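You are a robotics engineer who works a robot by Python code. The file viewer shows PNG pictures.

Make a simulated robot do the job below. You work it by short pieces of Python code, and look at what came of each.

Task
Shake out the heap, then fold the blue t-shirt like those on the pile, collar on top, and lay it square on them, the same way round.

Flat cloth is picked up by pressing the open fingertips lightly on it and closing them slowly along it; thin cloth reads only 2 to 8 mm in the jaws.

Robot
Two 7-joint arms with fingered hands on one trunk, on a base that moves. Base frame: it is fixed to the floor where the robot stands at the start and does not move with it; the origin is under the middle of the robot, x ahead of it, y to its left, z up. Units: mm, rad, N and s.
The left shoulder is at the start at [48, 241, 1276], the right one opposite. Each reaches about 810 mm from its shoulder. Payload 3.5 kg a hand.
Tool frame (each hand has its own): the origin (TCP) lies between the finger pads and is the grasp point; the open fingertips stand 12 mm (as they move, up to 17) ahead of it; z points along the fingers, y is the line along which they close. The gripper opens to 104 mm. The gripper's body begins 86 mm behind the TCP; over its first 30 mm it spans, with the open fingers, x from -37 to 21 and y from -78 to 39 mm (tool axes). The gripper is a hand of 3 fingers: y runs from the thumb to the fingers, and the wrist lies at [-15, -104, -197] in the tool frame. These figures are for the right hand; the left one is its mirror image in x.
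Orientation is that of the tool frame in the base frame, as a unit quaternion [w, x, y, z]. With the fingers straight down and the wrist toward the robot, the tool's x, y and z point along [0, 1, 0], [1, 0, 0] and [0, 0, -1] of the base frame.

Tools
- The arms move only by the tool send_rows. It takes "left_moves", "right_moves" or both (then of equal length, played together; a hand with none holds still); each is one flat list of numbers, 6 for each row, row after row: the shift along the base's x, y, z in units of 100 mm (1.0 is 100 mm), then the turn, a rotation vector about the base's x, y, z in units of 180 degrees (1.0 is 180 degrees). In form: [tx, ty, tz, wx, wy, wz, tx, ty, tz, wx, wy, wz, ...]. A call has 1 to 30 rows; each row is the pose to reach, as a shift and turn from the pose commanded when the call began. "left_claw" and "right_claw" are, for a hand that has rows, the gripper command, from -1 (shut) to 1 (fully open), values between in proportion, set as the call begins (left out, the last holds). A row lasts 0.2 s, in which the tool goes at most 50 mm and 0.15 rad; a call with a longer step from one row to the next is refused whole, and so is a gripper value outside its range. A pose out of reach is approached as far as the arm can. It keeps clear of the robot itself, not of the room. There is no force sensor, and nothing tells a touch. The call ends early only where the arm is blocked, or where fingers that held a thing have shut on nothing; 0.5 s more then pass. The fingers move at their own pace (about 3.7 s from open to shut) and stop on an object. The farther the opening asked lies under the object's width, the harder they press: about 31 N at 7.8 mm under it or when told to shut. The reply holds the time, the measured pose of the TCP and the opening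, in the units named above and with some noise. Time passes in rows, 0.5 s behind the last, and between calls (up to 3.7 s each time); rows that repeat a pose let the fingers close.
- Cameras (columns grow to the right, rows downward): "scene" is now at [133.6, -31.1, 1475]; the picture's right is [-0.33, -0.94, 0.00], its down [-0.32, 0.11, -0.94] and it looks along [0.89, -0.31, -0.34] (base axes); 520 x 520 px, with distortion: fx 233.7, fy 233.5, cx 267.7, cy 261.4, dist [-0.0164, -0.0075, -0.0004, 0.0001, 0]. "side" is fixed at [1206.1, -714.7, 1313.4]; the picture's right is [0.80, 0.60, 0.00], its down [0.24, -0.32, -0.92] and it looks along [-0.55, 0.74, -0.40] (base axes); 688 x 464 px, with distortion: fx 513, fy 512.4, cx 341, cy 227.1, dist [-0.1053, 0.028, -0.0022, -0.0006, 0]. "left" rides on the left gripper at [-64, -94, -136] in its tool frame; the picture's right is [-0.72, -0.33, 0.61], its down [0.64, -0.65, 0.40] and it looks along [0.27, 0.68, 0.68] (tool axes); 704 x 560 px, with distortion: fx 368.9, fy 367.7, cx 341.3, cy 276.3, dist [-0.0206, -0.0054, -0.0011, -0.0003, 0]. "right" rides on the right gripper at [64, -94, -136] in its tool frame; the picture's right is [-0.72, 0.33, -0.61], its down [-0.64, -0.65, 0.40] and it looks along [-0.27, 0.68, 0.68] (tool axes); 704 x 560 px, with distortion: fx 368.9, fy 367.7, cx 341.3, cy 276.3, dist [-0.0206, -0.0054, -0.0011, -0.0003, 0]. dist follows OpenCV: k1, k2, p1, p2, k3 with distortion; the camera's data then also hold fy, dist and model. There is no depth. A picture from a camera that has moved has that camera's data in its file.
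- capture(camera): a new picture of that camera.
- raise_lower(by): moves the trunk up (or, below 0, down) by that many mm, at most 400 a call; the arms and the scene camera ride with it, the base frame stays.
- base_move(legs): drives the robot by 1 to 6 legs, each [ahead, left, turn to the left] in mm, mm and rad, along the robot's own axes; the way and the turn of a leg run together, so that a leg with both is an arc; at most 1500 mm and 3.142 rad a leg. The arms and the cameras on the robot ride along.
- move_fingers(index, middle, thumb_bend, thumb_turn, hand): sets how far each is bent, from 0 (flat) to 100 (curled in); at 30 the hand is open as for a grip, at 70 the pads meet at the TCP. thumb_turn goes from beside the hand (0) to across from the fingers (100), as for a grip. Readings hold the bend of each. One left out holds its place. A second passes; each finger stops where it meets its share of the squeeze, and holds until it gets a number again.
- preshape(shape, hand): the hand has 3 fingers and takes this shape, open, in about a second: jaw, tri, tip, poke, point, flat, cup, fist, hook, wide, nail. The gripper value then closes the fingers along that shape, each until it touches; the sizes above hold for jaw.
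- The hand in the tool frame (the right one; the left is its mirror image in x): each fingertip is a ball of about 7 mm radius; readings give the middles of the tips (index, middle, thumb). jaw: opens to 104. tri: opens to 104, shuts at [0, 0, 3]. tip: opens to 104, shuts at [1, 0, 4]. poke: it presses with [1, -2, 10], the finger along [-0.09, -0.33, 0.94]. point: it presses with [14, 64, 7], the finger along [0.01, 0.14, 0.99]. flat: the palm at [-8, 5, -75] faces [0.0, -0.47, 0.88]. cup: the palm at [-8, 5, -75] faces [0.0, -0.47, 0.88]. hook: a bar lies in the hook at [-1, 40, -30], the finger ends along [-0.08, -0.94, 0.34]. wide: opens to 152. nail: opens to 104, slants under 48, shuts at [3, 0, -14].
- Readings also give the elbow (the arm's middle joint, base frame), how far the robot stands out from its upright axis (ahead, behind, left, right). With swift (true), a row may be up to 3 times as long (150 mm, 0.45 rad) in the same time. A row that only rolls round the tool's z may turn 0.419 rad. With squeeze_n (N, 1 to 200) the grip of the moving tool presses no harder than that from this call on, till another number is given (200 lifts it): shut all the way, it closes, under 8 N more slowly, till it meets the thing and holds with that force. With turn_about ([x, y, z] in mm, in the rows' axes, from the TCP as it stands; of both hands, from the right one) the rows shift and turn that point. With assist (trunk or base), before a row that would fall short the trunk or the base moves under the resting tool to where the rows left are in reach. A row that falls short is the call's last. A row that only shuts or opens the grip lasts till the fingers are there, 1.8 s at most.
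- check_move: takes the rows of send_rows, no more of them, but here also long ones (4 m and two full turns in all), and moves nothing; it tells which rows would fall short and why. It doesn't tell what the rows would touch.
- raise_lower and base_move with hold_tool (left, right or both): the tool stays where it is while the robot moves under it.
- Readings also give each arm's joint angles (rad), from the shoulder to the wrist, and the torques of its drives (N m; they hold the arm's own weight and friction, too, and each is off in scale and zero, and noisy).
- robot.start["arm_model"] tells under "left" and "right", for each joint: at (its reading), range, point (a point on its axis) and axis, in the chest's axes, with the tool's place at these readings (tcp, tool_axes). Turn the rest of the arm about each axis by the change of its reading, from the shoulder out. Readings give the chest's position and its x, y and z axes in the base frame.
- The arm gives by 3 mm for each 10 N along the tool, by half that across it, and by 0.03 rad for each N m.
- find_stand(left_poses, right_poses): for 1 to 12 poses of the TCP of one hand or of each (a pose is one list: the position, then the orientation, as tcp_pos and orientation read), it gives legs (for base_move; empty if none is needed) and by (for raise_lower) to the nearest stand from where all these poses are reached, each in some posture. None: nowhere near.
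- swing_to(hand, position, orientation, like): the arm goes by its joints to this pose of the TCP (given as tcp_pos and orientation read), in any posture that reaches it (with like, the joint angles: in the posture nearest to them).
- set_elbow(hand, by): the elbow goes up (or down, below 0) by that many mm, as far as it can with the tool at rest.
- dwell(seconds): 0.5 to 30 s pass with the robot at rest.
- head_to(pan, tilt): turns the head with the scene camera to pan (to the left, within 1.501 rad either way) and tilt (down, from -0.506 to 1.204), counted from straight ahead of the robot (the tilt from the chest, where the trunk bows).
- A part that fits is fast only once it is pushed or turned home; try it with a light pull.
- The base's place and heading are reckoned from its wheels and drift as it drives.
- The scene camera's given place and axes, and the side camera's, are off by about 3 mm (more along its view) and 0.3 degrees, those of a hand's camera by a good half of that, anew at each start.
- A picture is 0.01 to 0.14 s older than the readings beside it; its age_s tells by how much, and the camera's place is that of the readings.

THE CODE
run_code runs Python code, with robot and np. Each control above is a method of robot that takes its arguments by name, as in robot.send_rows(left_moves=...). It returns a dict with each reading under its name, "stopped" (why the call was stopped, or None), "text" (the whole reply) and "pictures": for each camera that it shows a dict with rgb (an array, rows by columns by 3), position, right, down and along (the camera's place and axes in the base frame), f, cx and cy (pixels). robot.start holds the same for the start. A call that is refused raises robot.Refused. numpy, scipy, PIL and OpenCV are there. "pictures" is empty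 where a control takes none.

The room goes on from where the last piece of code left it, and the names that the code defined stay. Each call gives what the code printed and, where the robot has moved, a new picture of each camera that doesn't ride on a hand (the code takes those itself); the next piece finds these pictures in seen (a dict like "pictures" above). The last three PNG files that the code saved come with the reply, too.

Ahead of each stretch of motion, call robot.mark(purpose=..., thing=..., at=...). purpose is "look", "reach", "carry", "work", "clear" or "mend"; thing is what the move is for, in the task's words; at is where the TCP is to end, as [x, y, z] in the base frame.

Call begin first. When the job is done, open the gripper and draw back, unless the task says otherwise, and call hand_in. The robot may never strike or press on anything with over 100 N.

Request:
begin()

```text
The code runs in /workdir/runs/start0.
clock: 0.0
left_tcp_pos: [559.6, 96.4, 1203.3]
left_orientation: [-0.001, 0.706, 0.708, -0.002]
left_finger_gap: 103.6
left_shape: jaw
left_bend: [30.0, 30.0, 30.0, 97.0]
left_fingertips: [[-6.0, 58.7, 2.7], [10.8, 58.9, 4.4], [0.1, -58.8, 2.4]]
left_joint angles: [1.302, 0.126, -0.59, 1.599, 0.447, -2.007, 0.661]
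left_joint torques: [14.91, 0.69, 4.04, 1.94, -0.04, 0.55, 0.09]
left_elbow: [339.0, 263.0, 1196.0]
right_tcp_pos: [425.3, -275.2, 1094.0]
right_orientation: [0.0, 0.707, 0.707, 0.0]
right_finger_gap: 103.6
right_shape: jaw
right_bend: [30.0, 30.0, 30.0, 97.0]
right_fingertips: [[6.1, 57.5, 2.7], [-9.7, 59.4, 3.6], [0.6, -58.5, 2.7]]
right_joint angles: [0.588, 0.621, -0.12, 2.347, 0.66, -2.004, 0.553]
right_joint torques: [8.09, 4.45, 3.39, 2.02, -0.2, 0.48, 0.11]
right_elbow: [193.0, -413.0, 1075.0]
trunk travel left (down, up): [-372.0, 382.0]
robot x, y, heading: [1.0, 1.1, -0.002]
stands out: [640.0, 240.0, 330.0, 490.0]
chest position: [27.8, -0.0, 1277.8]
chest axes: [[0.997, 0.0, -0.0771], [0.0, 1.0, 0.0], [0.0771, 0.0, 0.997]]
head pan, tilt: [-0.34, 0.344]
at 0 s; pictures: scene, side
```

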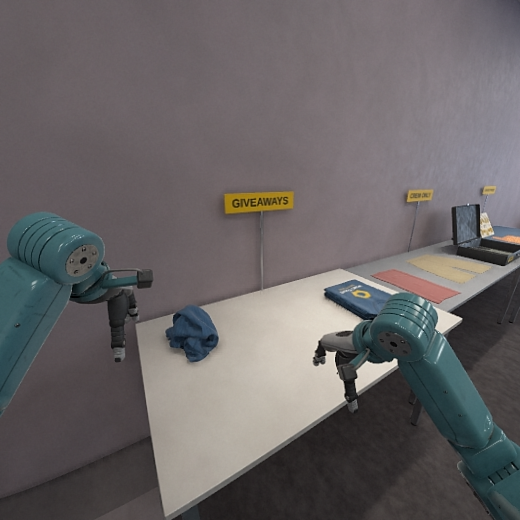

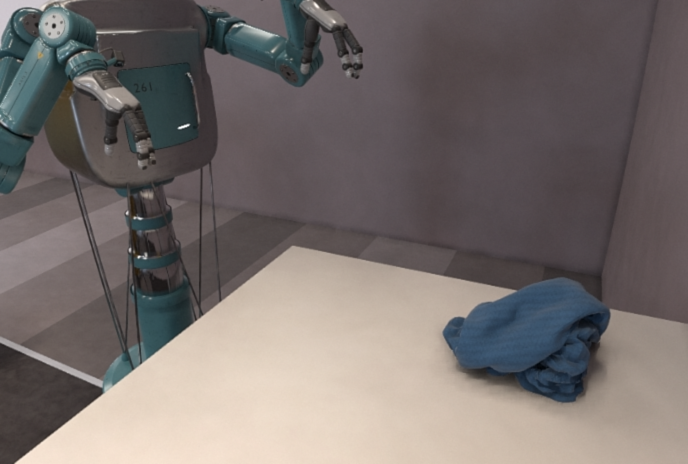

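```python
import numpy as np, cv2, json
from PIL import Image
print(robot.start.keys())
for k,v in robot.start.items():
    if k not in ('pictures','text'): print(k, v)
P={}
for c in ['scene','side','left','right']:
    r=robot.capture(camera=c)
    p=r['pictures'][c]; P[c]=p
    print(c,{k:v for k,v in p.items() if k!='rgb'})
Image.fromarray(P['scene']['rgb']).resize((1560,1560),Image.LANCZOS).save('scene.png')
Image.fromarray(P['left']['rgb']).save('left.png')
Image.fromarray(P['right']['rgb']).save('right.png')
```

```text
dict_keys(['stopped', 'text', 'clock', 'left_tcp_pos', 'left_orientation', 'left_finger_gap', 'left_shape', 'left_bend', 'left_fingertips', 'left_joint angles', 'left_joint torques', 'left_elbow', 'right_tcp_pos', 'right_orientation', 'right_finger_gap', 'right_shape', 'right_bend', 'right_fingertips', 'right_joint angles', 'right_joint torques', 'right_elbow', 'trunk travel left (down, up)', 'robot x, y, heading', 'stands out', 'chest position', 'chest axes', 'head pan, tilt', 'pictures', 'arm_model'])
stopped None
clock 0.0
left_tcp_pos [559.6, 96.4, 1203.3]
left_orientation [-0.001, 0.706, 0.708, -0.002]
left_finger_gap 103.6
left_shape jaw
left_bend [30.0, 30.0, 30.0, 97.0]
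left_fingertips [[-6.0, 58.7, 2.7], [10.8, 58.9, 4.4], [0.1, -58.8, 2.4]]
left_joint angles [1.302, 0.126, -0.59, 1.599, 0.447, -2.007, 0.661]
left_joint torques [14.91, 0.69, 4.04, 1.94, -0.04, 0.55, 0.09]
left_elbow [339.0, 263.0, 1196.0]
right_tcp_pos [425.3, -275.2, 1094.0]
right_orientation [0.0, 0.707, 0.707, 0.0]
right_finger_gap 103.6
right_shape jaw
right_bend [30.0, 30.0, 30.0, 97.0]
right_fingertips [[6.1, 57.5, 2.7], [-9.7, 59.4, 3.6], [0.6, -58.5, 2.7]]
right_joint angles [0.588, 0.621, -0.12, 2.347, 0.66, -2.004, 0.553]
right_joint torques [8.09, 4.45, 3.39, 2.02, -0.2, 0.48, 0.11]
right_elbow [193.0, -413.0, 1075.0]
trunk travel left (down, up) [-372.0, 382.0]
robot x, y, heading [1.0, 1.1, -0.002]
stands out [640.0, 240.0, 330.0, 490.0]
chest position [27.8, -0.0, 1277.8]
chest axes [[0.997, 0.0, -0.0771], [0.0, 1.0, 0.0], [0.0771, 0.0, 0.997]]
head pan, tilt [-0.34, 0.344]
arm_model {'left': {'at': [1.30114, 0.12636, -0.58975, 1.59925, 0.44698, -2.00678, 0.662], 'range': [[-1.15192, 2.96706], [-0.40143, 2.56563], [-2.56563, 2.56563], [0.03491, 2.51327], [-2.86234, 2.86234], [-2.00713, 2.00713], [-3.00197, 3.00197]], 'point': [[20.0, 173.5, 0.0], [20.0, 240.5, 0.0], [106.5, 251.9, -23.9], [316.7, 262.7, -57.2], [367.7, 216.4, 6.2], [417.2, 111.3, 155.7], [453.5, 111.4, 114.3]], 'axis': [[0.0, -1.0, 0.0], [0.2663, 0.0, 0.9639], [-0.9562, -0.126, 0.2642], [-0.0472, -0.8245, -0.5639], [-0.2617, 0.555, -0.7896], [-0.4593, -0.7911, -0.4039], [-0.659, -0.0014, 0.7521]], 'slides': [False, False, False, False, False, False, False], 'tcp': [536.0, 96.4, -33.3], 'tool_axes': [[-0.0039, 1.0, -0.0015], [0.9973, 0.004, 0.0736], [0.0737, -0.0012, -0.9973]]}, 'right': {'at': [0.58765, 0.62169, -0.1206, 2.34799, 0.65991, -2.00399, 0.55397], 'range': [[-1.15192, 2.96706],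 [-0.40143, 2.56563], [-2.56563, 2.56563], [0.03491, 2.51327], [-2.86234, 2.86234], [-2.00713, 2.00713], [-3.00197, 3.00197]], 'point': [[20.0, -173.5, 0.0], [20.0, -240.5, 0.0], [60.8, -293.2, -61.2], [180.8, -413.4, -189.9], [234.2, -380.7, -120.3], [291.1, -290.2, 35.9], [327.5, -290.2, -5.3]], 'axis': [[0.0, -1.0, 0.0], [-0.8322, 0.0, -0.5544], [0.4507, -0.5824, -0.6765], [-0.2204, -0.807, 0.5479], [0.3006, 0.4782, 0.8252], [0.3947, -0.85, 0.3488], [0.6619, -0.0002, -0.7496]], 'slides': [False, False, False, False, False, False, False], 'tcp': [410.5, -275.2, -152.7], 'tool_axes': [[-0.0004, 1.0, -0.0007], [0.997, 0.0005, 0.0775], [0.0775, -0.0007, -0.997]]}}
scene {'position': array([ 133.6,  -31.1, 1475. ]), 'right': array([-0.3334, -0.9428,  0.    ]), 'down': array([-0.3178,  0.1124, -0.9415]), 'along': array([ 0.8876, -0.3139, -0.3371]), 'f': 233.7, 'cx': 267.7, 'cy': 261.4, 'fy': 233.5, 'dist': array([-0.0164, -0.0075, -0.0004,  0.0001,  0.    ]), 'model': 'radial', 'age_s': 0.053}
side {'position': array([1206.1, -714.7, 1313.4]), 'right': array([0.8005, 0.5993, 0.    ]), 'down': array([ 0.2371, -0.3167, -0.9184]), 'along': array([-0.5504,  0.7352, -0.3957]), 'f': 513.0, 'cx': 341.0, 'cy': 227.1, 'fy': 512.4, 'dist': array([-0.1053,  0.028 , -0.0022, -0.0006,  0.    ]), 'model': 'radial', 'age_s': 0.051}
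left {'position': array([ 465.7,   31.9, 1339.5]), 'right': array([-0.3267, -0.72  , -0.6122]), 'down': array([-0.6552,  0.6394, -0.4023]), 'along': array([ 0.6812,  0.2697, -0.6806]), 'f': 368.9, 'cx': 341.3, 'cy': 276.3, 'fy': 367.7, 'dist': array([-0.0206, -0.0054, -0.0011, -0.0003,  0.    ]), 'model': 'radial', 'age_s': 0.026}
right {'position': array([ 330.7, -211.4, 1228.8]), 'right': array([ 0.3246, -0.7199,  0.6135]), 'down': array([-0.6536, -0.6396, -0.4046]), 'along': array([ 0.6838, -0.2696, -0.6781]), 'f': 368.9, 'cx': 341.3, 'cy': 276.3, 'fy': 367.7, 'dist': array([-0.0206, -0.0054, -0.0011, -0.0003,  0.    ]), 'model': 'radial', 'age_s': 0.041}
at 0 s; pictures: scene.png, left.png, right.png
```

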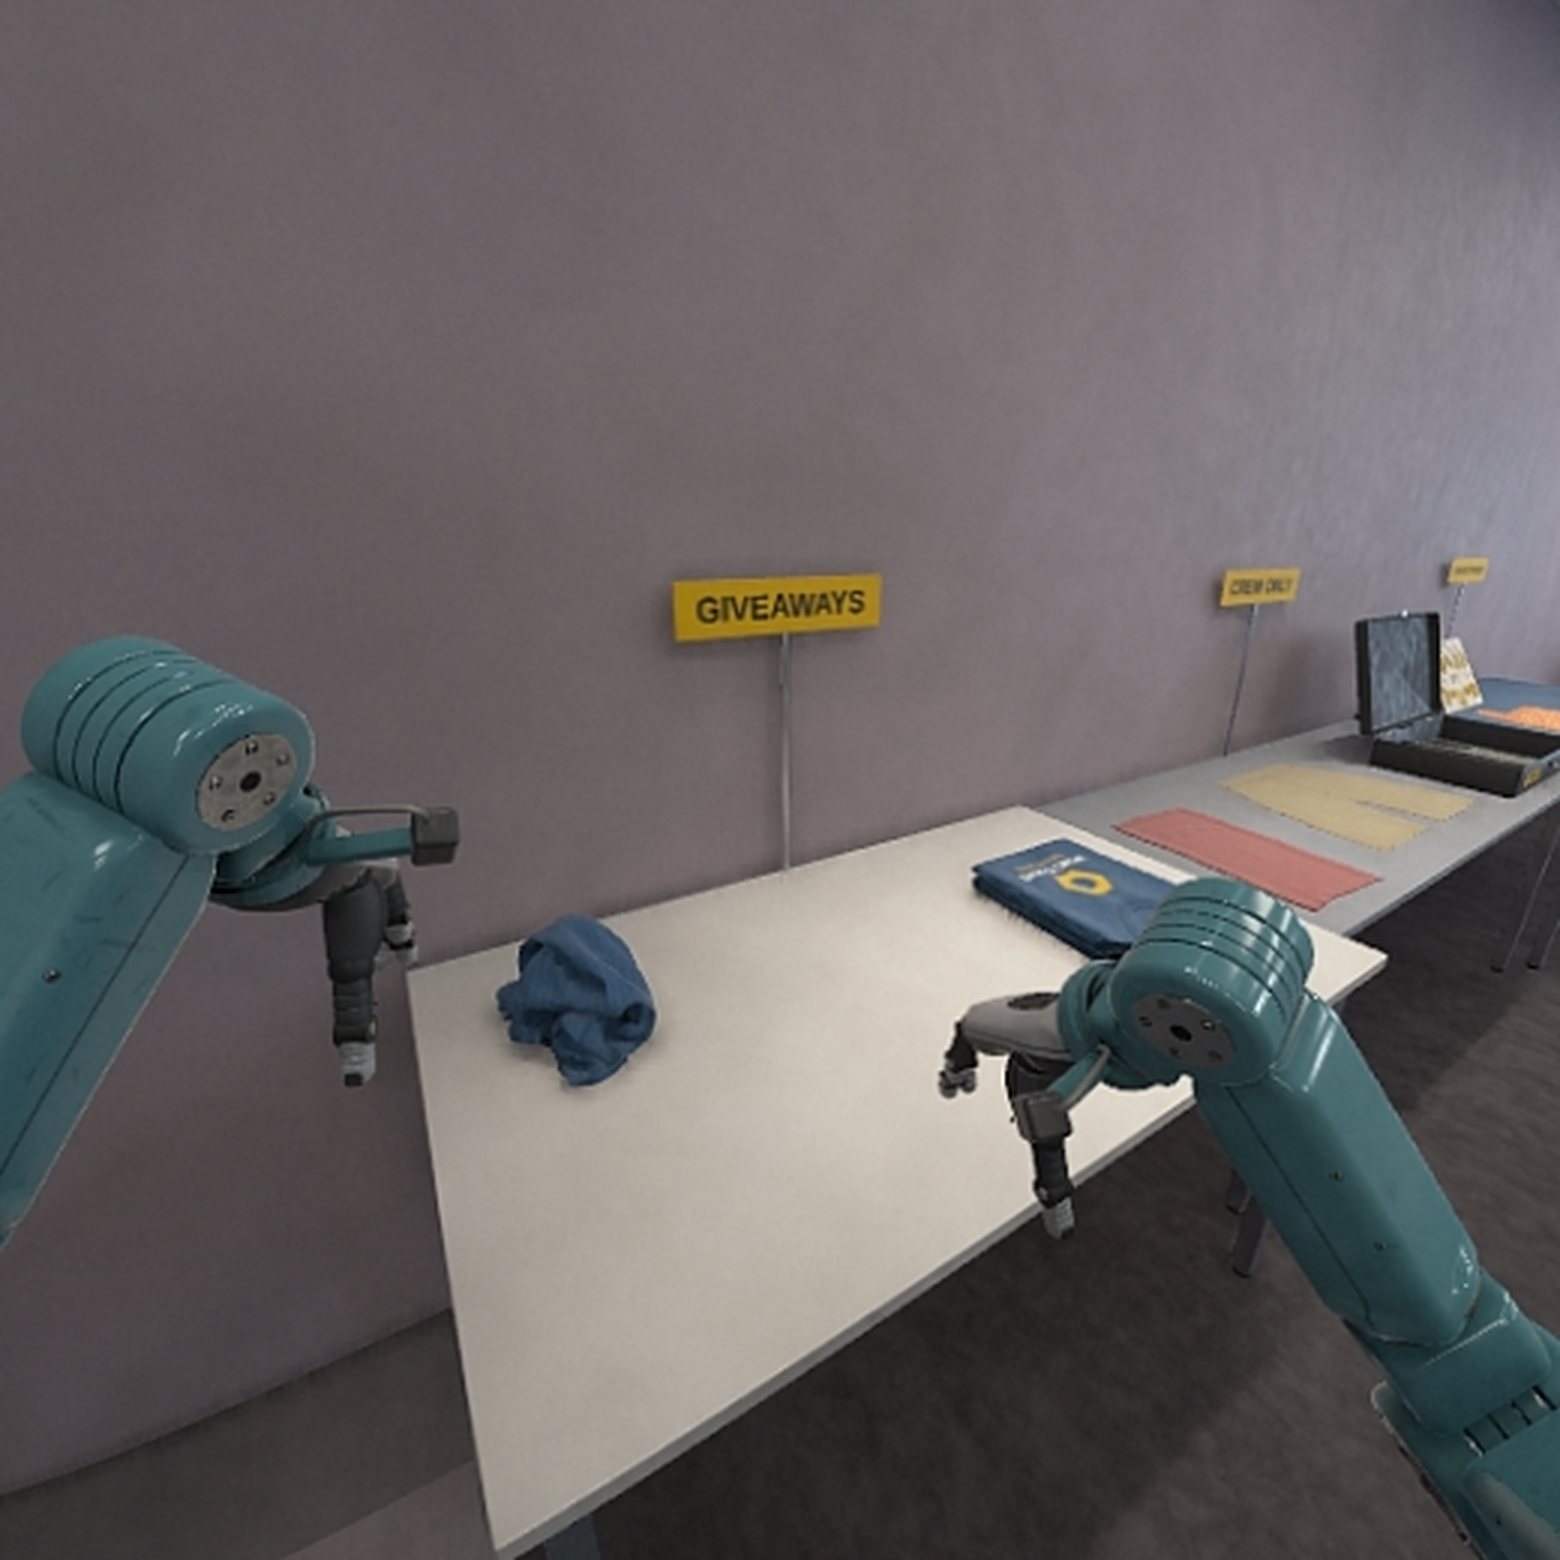

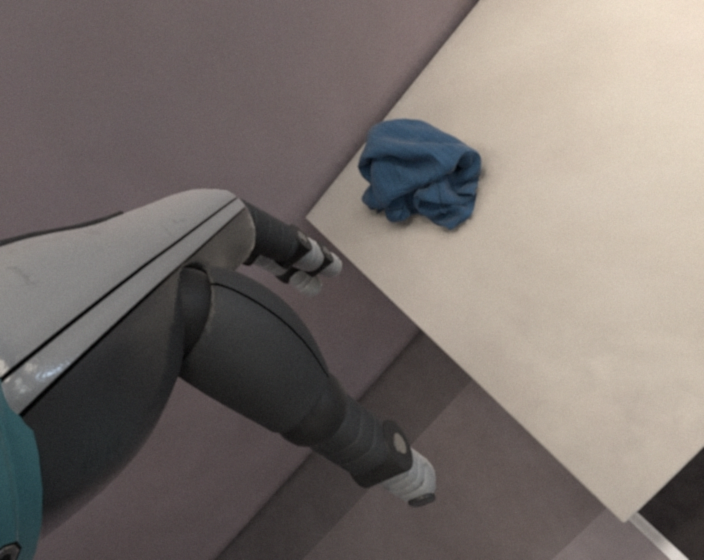

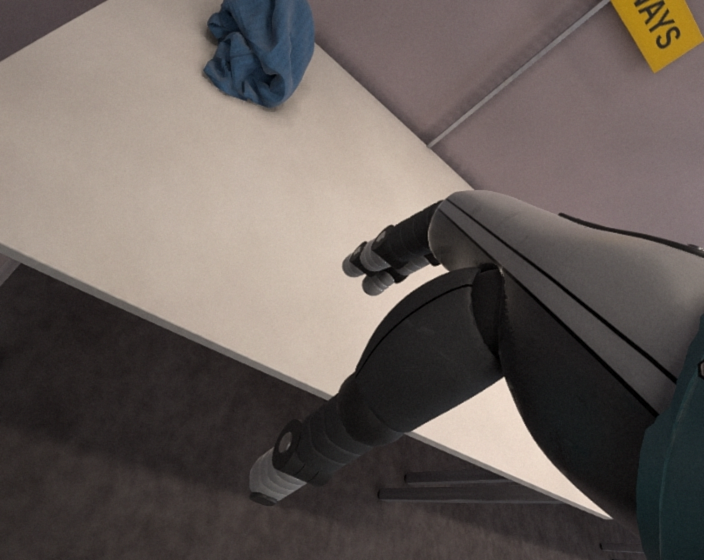

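```python
from scipy.spatial.transform import Rotation as Rot
def Kd(p):
    return np.array([[p['f'],0,p['cx']],[0,p.get('fy',p['f']),p['cy']],[0,0,1.]]), np.array(p.get('dist',np.zeros(5)),float)
def Rm(p): return np.array([p['right'],p['down'],p['along']],float)
def ray(p,uv):
    K,d=Kd(p)
    n=cv2.undistortPointsIter(np.array([[uv]],float),K,d,None,None,(3,50,1e-9))[0,0]
    v=Rm(p).T@np.array([n[0],n[1],1]); return v/np.linalg.norm(v)
def onz(p,uv,z):
    v=ray(p,uv); o=np.array(p['position'],float); return o+v*(z-o[2])/v[2]
def proj(p,X):
    X=np.atleast_2d(np.array(X,float)); K,d=Kd(p)
    c=(X-p['position'])@Rm(p).T
    x=c[:,0]/c[:,2]; y=c[:,1]/c[:,2]; r2=x*x+y*y
    f=1+d[0]*r2+d[1]*r2**2+d[4]*r2**3
    xd=x*f+2*d[2]*x*y+d[3]*(r2+2*x*x); yd=y*f+d[2]*(r2+2*y*y)+2*d[3]*x*y
    uv=np.stack([K[0,0]*xd+K[0,2],K[1,1]*yd+K[1,2]],1)
    uv[(c[:,2]<=0)|(r2>4)]=-1e4
    return uv
def tri(obs):
    A=np.zeros((3,3));b=np.zeros(3)
    for p,uv in obs:
        v=ray(p,uv);M=np.eye(3)-np.outer(v,v);A+=M;b+=M@p['position']
    X=np.linalg.solve(A,b)
    return X,[float(np.linalg.norm(np.cross(X-p['position'],ray(p,uv)))) for p,uv in obs]
np.set_printoptions(precision=1,suppress=True)
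print('near-left',tri([(P['scene'],(497/3,1552/3)),(P['side'],(294,246)),(P['left'],(625,521))]))
print('far-left',tri([(P['scene'],(407/3,972/3)),(P['left'],(305,217))]))
print('near-right',tri([(P['scene'],(1387/3,955/3)),(P['right'],(611,518))]))
print('pole',tri([(P['scene'],(786/3,869/3)),(P['right'],(429,146))]))
```

```text
near-left (array([458.9,  87.8, 794.1]), [1.0187625562424059, 6.592337663935591, 5.682016171387454])
far-left (array([1215.9,  247.5,  829.9]), [2.0489283864456445, 2.0489283864457972])
near-right (array([  776.2, -1355.9,   778. ]), [0.33200495722317325, 0.33200495722310336])
pole (array([1392.4, -439.2,  813.4]), [1.2529384128388148, 1.2529384128387966])
at 0 s; pictures: none, as the robot has not moved
```

```python
from PIL import ImageDraw
def crop(p,u0,v0,u1,v1,s=8,grid=10):
    im=Image.fromarray(p['rgb']).crop((u0,v0,u1,v1)).resize(((u1-u0)*s,(v1-v0)*s),Image.BICUBIC)
    d=ImageDraw.Draw(im)
    if grid:
        for u in range(-(-u0//grid)*grid,u1,grid):
            d.line([((u-u0+.5)*s,0),((u-u0+.5)*s,8)],fill=(255,0,0)); d.text(((u-u0+.5)*s+2,8),str(u),fill=(255,0,0))
        for v in range(-(-v0//grid)*grid,v1,grid):
            d.line([(0,(v-v0+.5)*s),(8,(v-v0+.5)*s)],fill=(255,0,0)); d.text((10,(v-v0+.5)*s-4),str(v),fill=(255,0,0))
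    return im
def hcat(ims):
    W=sum(i.width for i in ims);H=max(i.height for i in ims)
    o=Image.new('RGB',(W,H));x=0
    for i in ims:o.paste(i,(x,0));x+=i.width
    return o
def vcat(ims):
    W=max(i.width for i in ims);H=sum(i.height for i in ims)
    o=Image.new('RGB',(W,H));y=0
    for i in ims:o.paste(i,(0,y));y+=i.height
    return o
vcat([hcat([crop(P['scene'],146,490,186,520),crop(P['side'],274,230,314,260),crop(P['left'],605,505,645,535)]),
hcat([crop(P['scene'],116,310,156,340),crop(P['left'],285,200,325,230)]),
hcat([crop(P['scene'],440,305,480,335),crop(P['right'],590,500,630,530)])]).save('a.png')
crop(P['scene'],310,260,430,340,12).save('b.png')
```

```text
at 0 s; pictures: a.png, b.png
```

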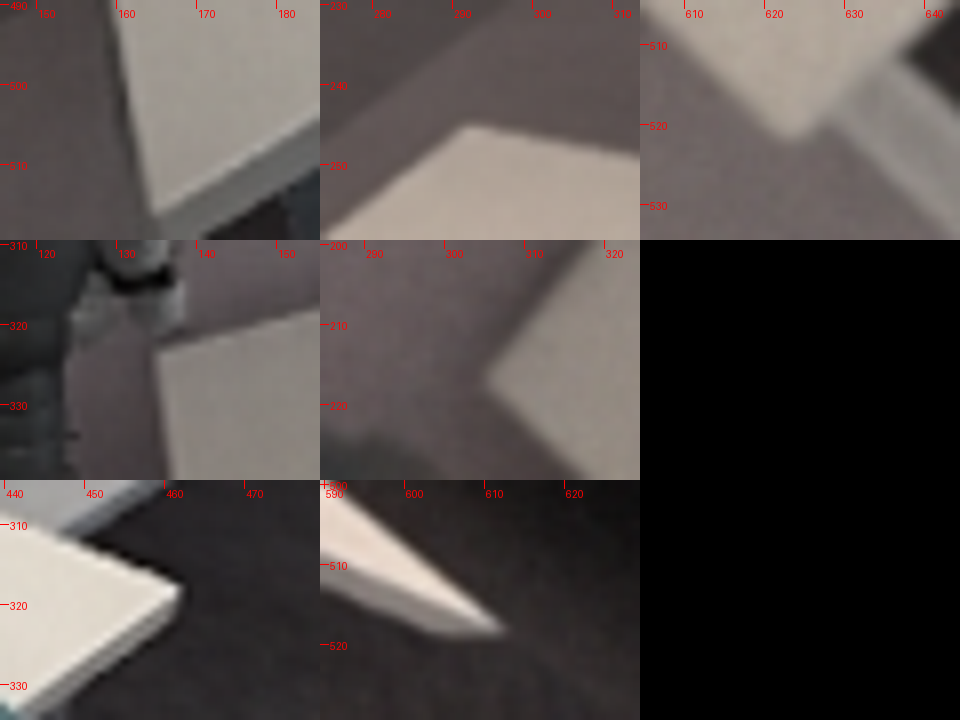

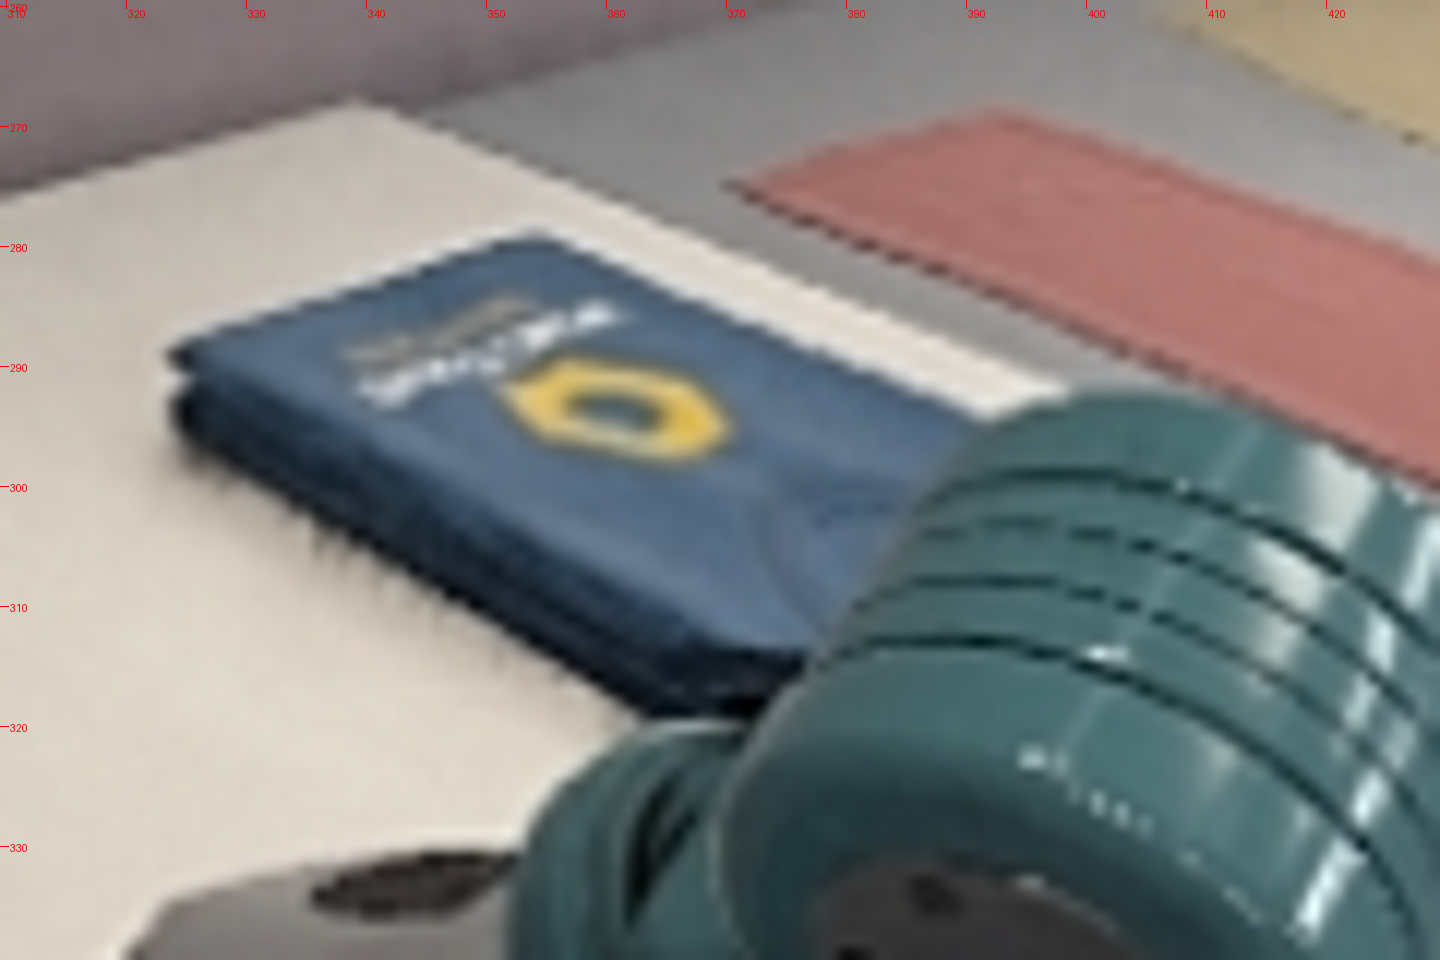

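```python
print('near-left',tri([(P['scene'],(164.6,516.6)),(P['side'],(292,244.8)),(P['left'],(623.7,522.5))]))
print('near-left',tri([(P['scene'],(164.6,516.6)),(P['left'],(623.7,522.5))]))
print('near-left',tri([(P['side'],(292,244.8)),(P['left'],(623.7,522.5))]))
print('near-left',tri([(P['side'],(292,244.8)),(P['scene'],(164.6,516.6))]))
print('far-left',tri([(P['scene'],(134.8,323.3)),(P['left'],(305,217.3))]))
print('near-right',tri([(P['scene'],(462.5,318)),(P['right'],(613,518.5))]))
def top(p,z,x0,x1,y0,y1,s=1.0,T=None,grid=100):
    # rows: x from x1 down to x0; cols: y from y1 to y0 ; T maps plane coords to base
    xs=np.arange(x1,x0,-1/s); ys=np.arange(y1,y0,-1/s)
    X,Y=np.meshgrid(xs,ys,indexing='ij')
    pts=np.stack([X.ravel(),Y.ravel(),np.full(X.size,z,float)],1)
    if T is not None: pts=T(pts)
    uv=proj(p,pts).astype(np.float32)
    im=cv2.remap(p['rgb'],uv[:,0].reshape(X.shape),uv[:,1].reshape(X.shape),cv2.INTER_CUBIC)
    im=Image.fromarray(im); d=ImageDraw.Draw(im)
    if grid:
        for x in range(int(-(-x0//grid)*grid),int(x1)+1,grid):
            for y in range(int(-(-y0//grid)*grid),int(y1)+1,grid):
                u,v=(y1-y)*s,(x1-x)*s
                d.line([(u-3,v),(u+3,v)],fill=(255,0,0));d.line([(u,v-3),(u,v+3)],fill=(255,0,0))
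            d.text((2,(x1-x)*s-4),str(x),fill=(255,0,0))
        for y in range(int(-(-y0//grid)*grid),int(y1)+1,grid): d.text(((y1-y)*s-8,2),str(y),fill=(255,0,0))
    return im
for z in (780,800):
  for c,pts in (('scene',[(164.6,516.6),(134.8,323.3),(462.5,318),(339,267.8)]),('left',[(623.7,522.5),(305,217.3)]),('side',[(292,244.8)]),('right',[(613,518.5)])):
    print(z,c,[onz(P[c],q,z) for q in pts])
top(P['scene'],795,300,1700,-1500,400,0.7).save('a.png')
top(P['side'],795,300,1700,-1500,400,0.7).save('b.png')
top(P['right'],795,300,1700,-1500,400,0.7).save('c.png')
```

```text
near-left (array([457.3,  87.9, 798. ]), [1.0762372219422087, 3.0404924781368208, 3.948255180933288])
near-left (array([454.2,  85.7, 807.2]), [1.0271515685466786, 1.0271515685466601])
near-left (array([456.6,  88.2, 797.1]), [3.4469423084192274, 3.4469423084190716])
near-left (array([459.3,  89.2, 797.4]), [0.8155775513341799, 0.8155775513341218])
far-left (array([1173.9,  237.7,  858.6]), [0.08101880013115037, 0.08101880013126458])
near-right (array([  769. , -1340.9,   788.2]), [0.6545595222660103, 0.6545595222661139])
780 scene [array([467.1,  91.6, 780. ]), array([1306.5,  271.9,  780. ]), array([  775.7, -1355.9,   780. ]), array([ 1621.3, -1177.8,   780. ])]
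780 left [array([453.8,  87.4, 780. ]), array([1289.7,  271.4,  780. ])]
780 side [array([434.1, 117.5, 780. ])]
780 right [array([  778.1, -1362.9,   780. ])]
800 scene [array([457.5,  88. , 800. ]), array([1272.7,  263.2,  800. ]), array([  757.2, -1317.7,   800. ]), array([ 1578.5, -1144.8,   800. ])]
800 left [array([454.2,  85.4, 800. ]), array([1260.2,  262.9,  800. ])]
800 side [array([463. ,  86.3, 800. ])]
800 right [array([  758.2, -1311.5,   800. ])]
at 0 s; pictures: a.png, b.png, c.png
```

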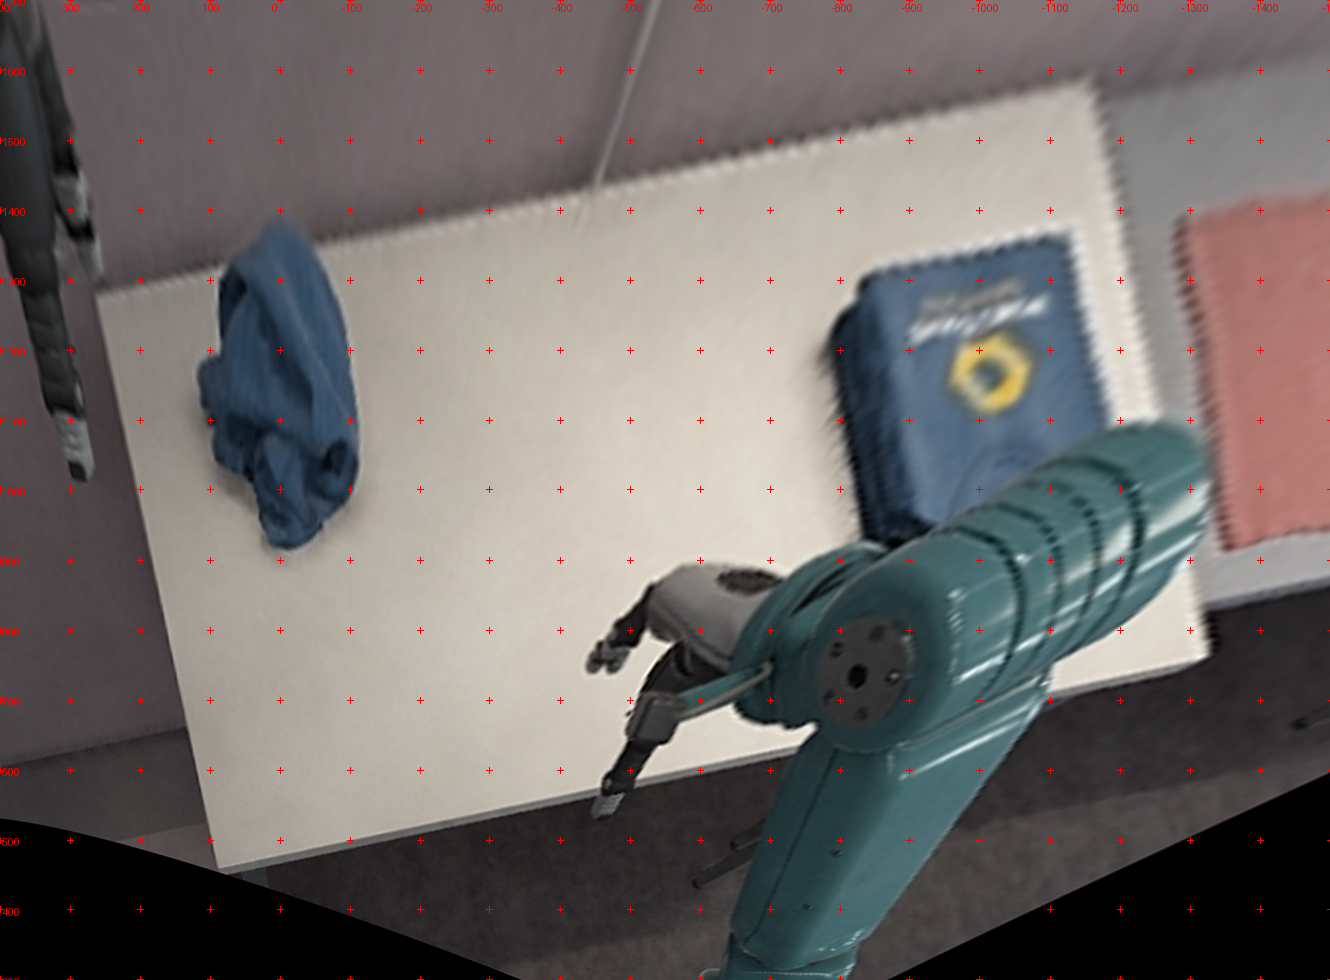

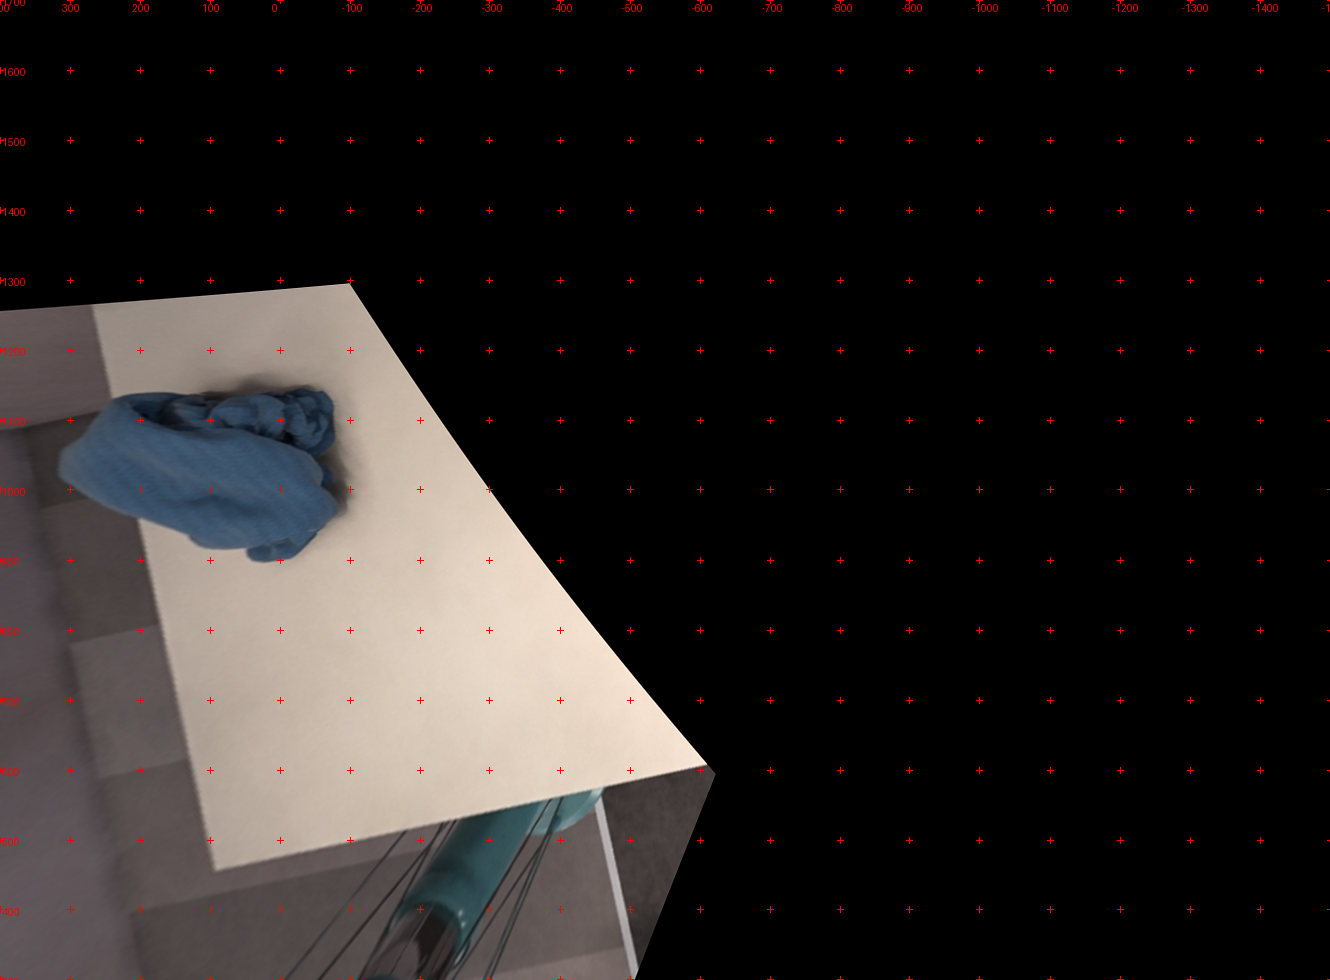

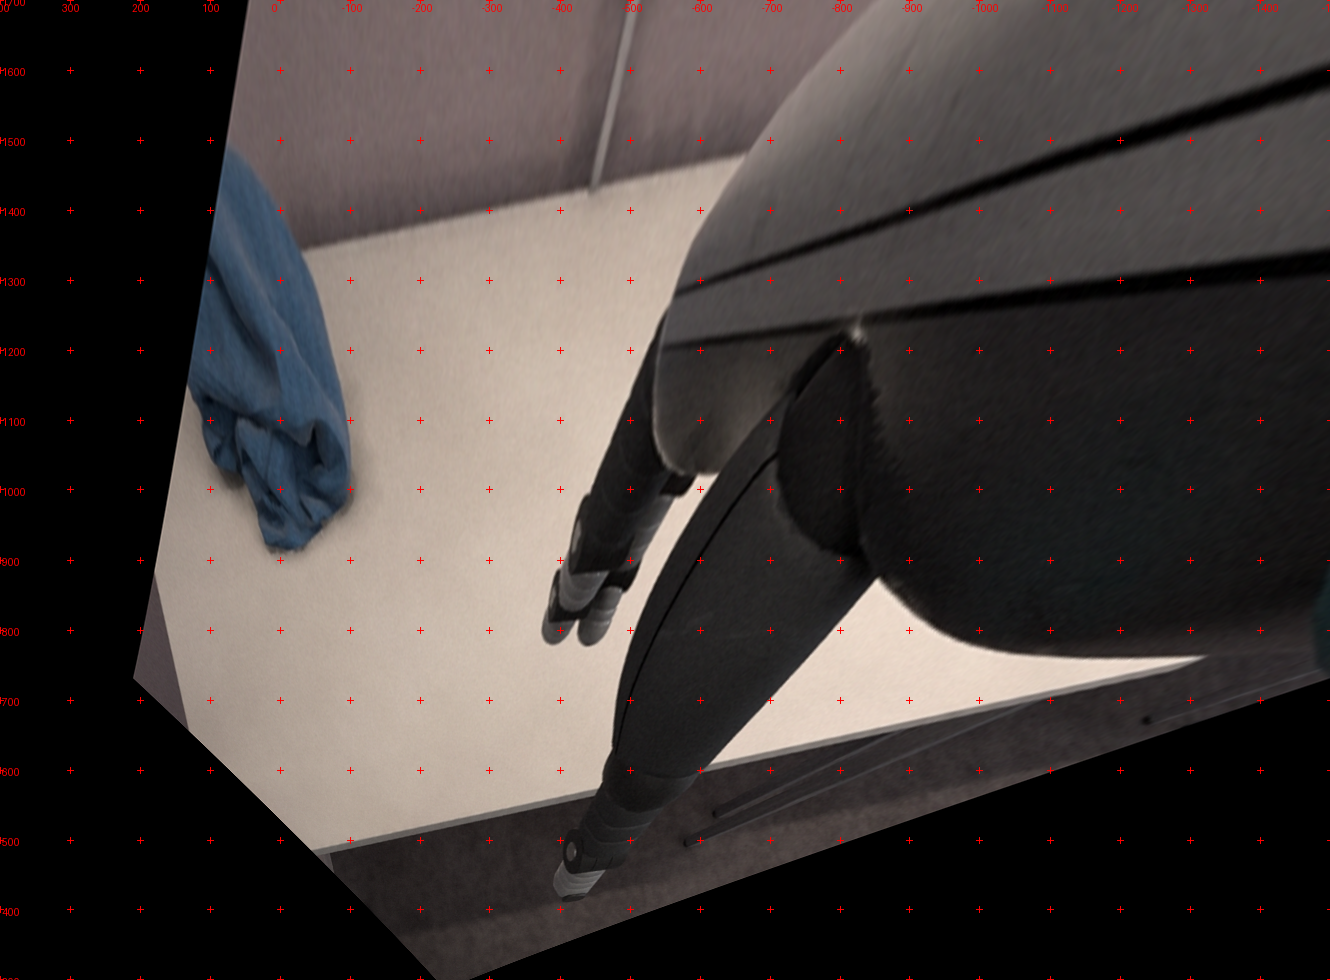

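```python
def enh(im,g=0.7,k=1.5):
    a=np.asarray(im).astype(float)/255
    return Image.fromarray((np.clip(a**g*k-0.15,0,1)*255).astype(np.uint8))
def avg(c,n=4):
    ps=[robot.capture(camera=c)['pictures'][c] for i in range(n)]
    p=dict(ps[-1]); p['rgb']=np.mean([q['rgb'].astype(float) for q in ps],0).round().astype(np.uint8); return p
P={c:avg(c) for c in P}
enh(crop(P['side'],430,265,625,415,6)).save('a.png')
enh(crop(P['left'],345,105,495,245,7)).save('b.png')
enh(crop(P['right'],190,0,330,120,7)).save('c.png')
```

```text
at 0 s; pictures: a.png, b.png, c.png
```

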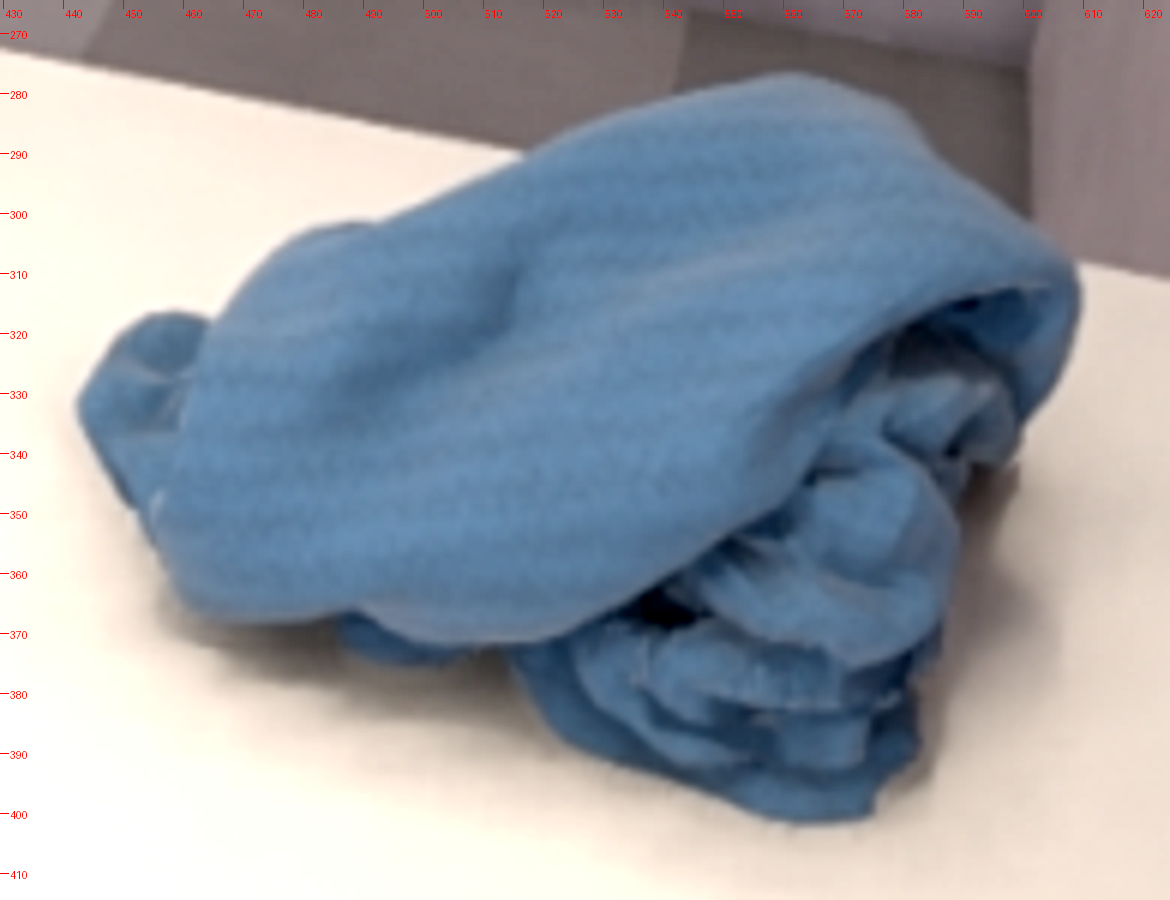

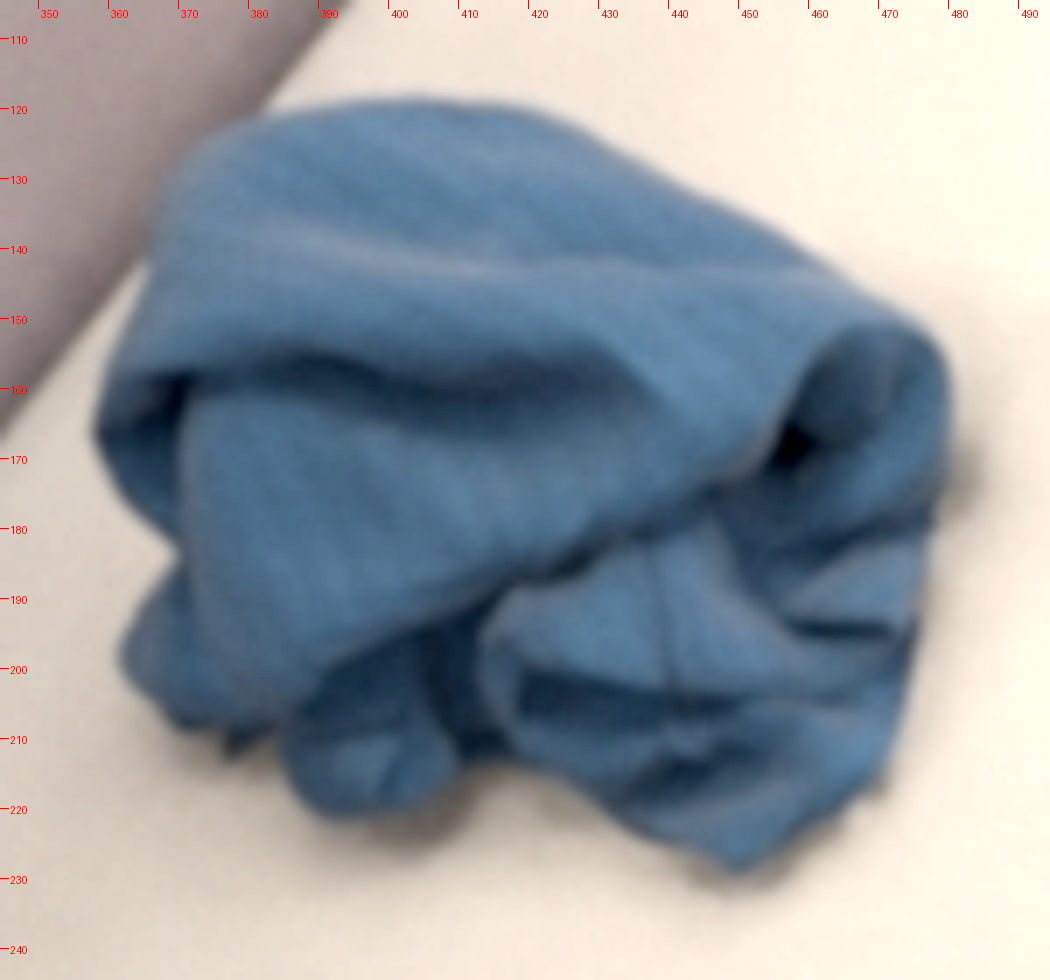

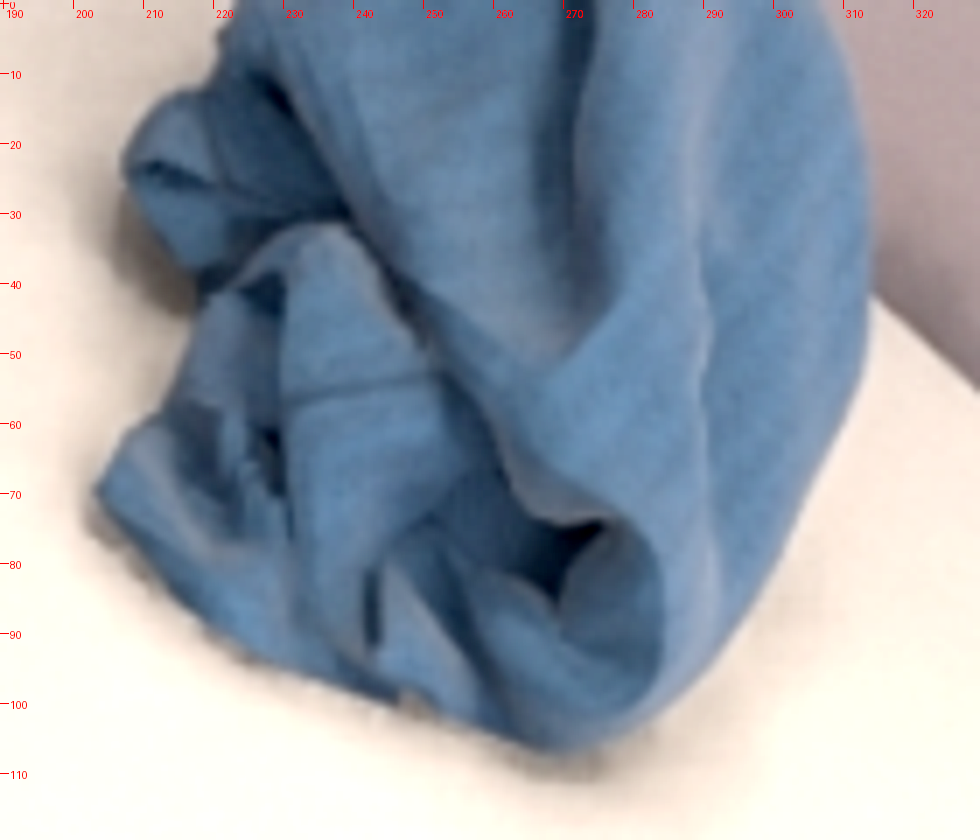

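```python
from scipy.optimize import least_squares
AM=robot.start['arm_model']
def fk(h,q):
    m=AM[h]; R=np.eye(3); t=np.zeros(3); pts=[]
    for i in range(7):
        p=np.array(m['point'][i]); ax=np.array(m['axis'][i]); ax=ax/np.linalg.norm(ax)
        pts.append(R@p+t)
        Ri=Rot.from_rotvec(ax*(q[i]-m['at'][i])).as_matrix()
        t=R@(p-Ri@p)+t; R=R@Ri
    return R@np.array(m['tcp'])+t, R@np.array(m['tool_axes']).T, pts
for h in AM:
    pt=np.array(AM[h]['point']); print(h,[np.linalg.norm(pt[i+1]-pt[i]) for i in range(6)],np.linalg.norm(pt[3]-pt[1]),np.linalg.norm(pt[5]-pt[3]),np.array(AM[h]['tool_axes'])@(pt[5]-AM[h]['tcp']))
def onx(p,uv,x,ax=0):
    v=ray(p,uv); o=np.array(p['position'],float); return o+v*(x-o[ax])/v[ax]
for uv in [(140,185),(200,170),(215,130),(210,60),(150,300),(190,300),(130,300),(160,210),(210,170),(220,300),(75,175),(125,350),(105,380)]:
    print(uv,onx(P['side'],uv,0,1),onx(P['side'],uv,0,0))
crop(P['side'],0,0,380,420,3,20).save('a.png')
print(robot.find_stand(left_poses=[[1030,10,880,0,0.707,0.707,0]])['text'])
```

```text
left [np.float64(67.0), np.float64(90.46225732315108), np.float64(213.09521346102542), np.float64(93.6175731366713), np.float64(189.3317458853639), np.float64(55.06051216616133)] 302.9778374733043 279.90823496281774 [  15.1 -104.5 -197.3]
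right [np.float64(67.0), np.float64(90.4840869987646), np.float64(213.100281557768), np.float64(93.6216321156601), np.float64(189.2783664342019), np.float64(54.97635855529173)] 303.00669959590005 279.87491849038565 [ -15.1 -104.4 -197.3]
(140, 185) [ -8.4   0.  877. ] [  0.   -4.9 880. ]
(200, 170) [261.9   0.  967.5] [  0.  198.2 871.5]
(215, 130) [ 329.3    0.  1070.1] [  0.  268.4 978.8]
(210, 60) [ 332.8    0.  1217.7] [   0.   272.3 1181.2]
(150, 300) [-59.9   0.  495.9] [  0.  -33.8 534.5]
(190, 300) [151.1   0.  575. ] [  0.  102.3 469.2]
(130, 300) [-184.6    0.   448.9] [  0.  -94.9 563.7]
(160, 210) [ 71.3   0.  822.9] [  0.   44.9 792.1]
(210, 170) [298.6   0.  974. ] [  0.  235.2 862.4]
(220, 300) [283.1   0.  624.3] [  0.  219.2 412.9]
(75, 175) [-389.6    0.   835.1] [   0.  -174.5  951.8]
(125, 350) [-296.1    0.   197.5] [   0.  -140.9  417.5]
(105, 380) [-530.8    0.   -63.1] [   0.  -218.4  357.6]
legs: [[300.0, -150.0, 0.0], [0.0, 0.0, -0.262]]
by: -200.0
at 0 s; pictures: scene, side, a.png
```

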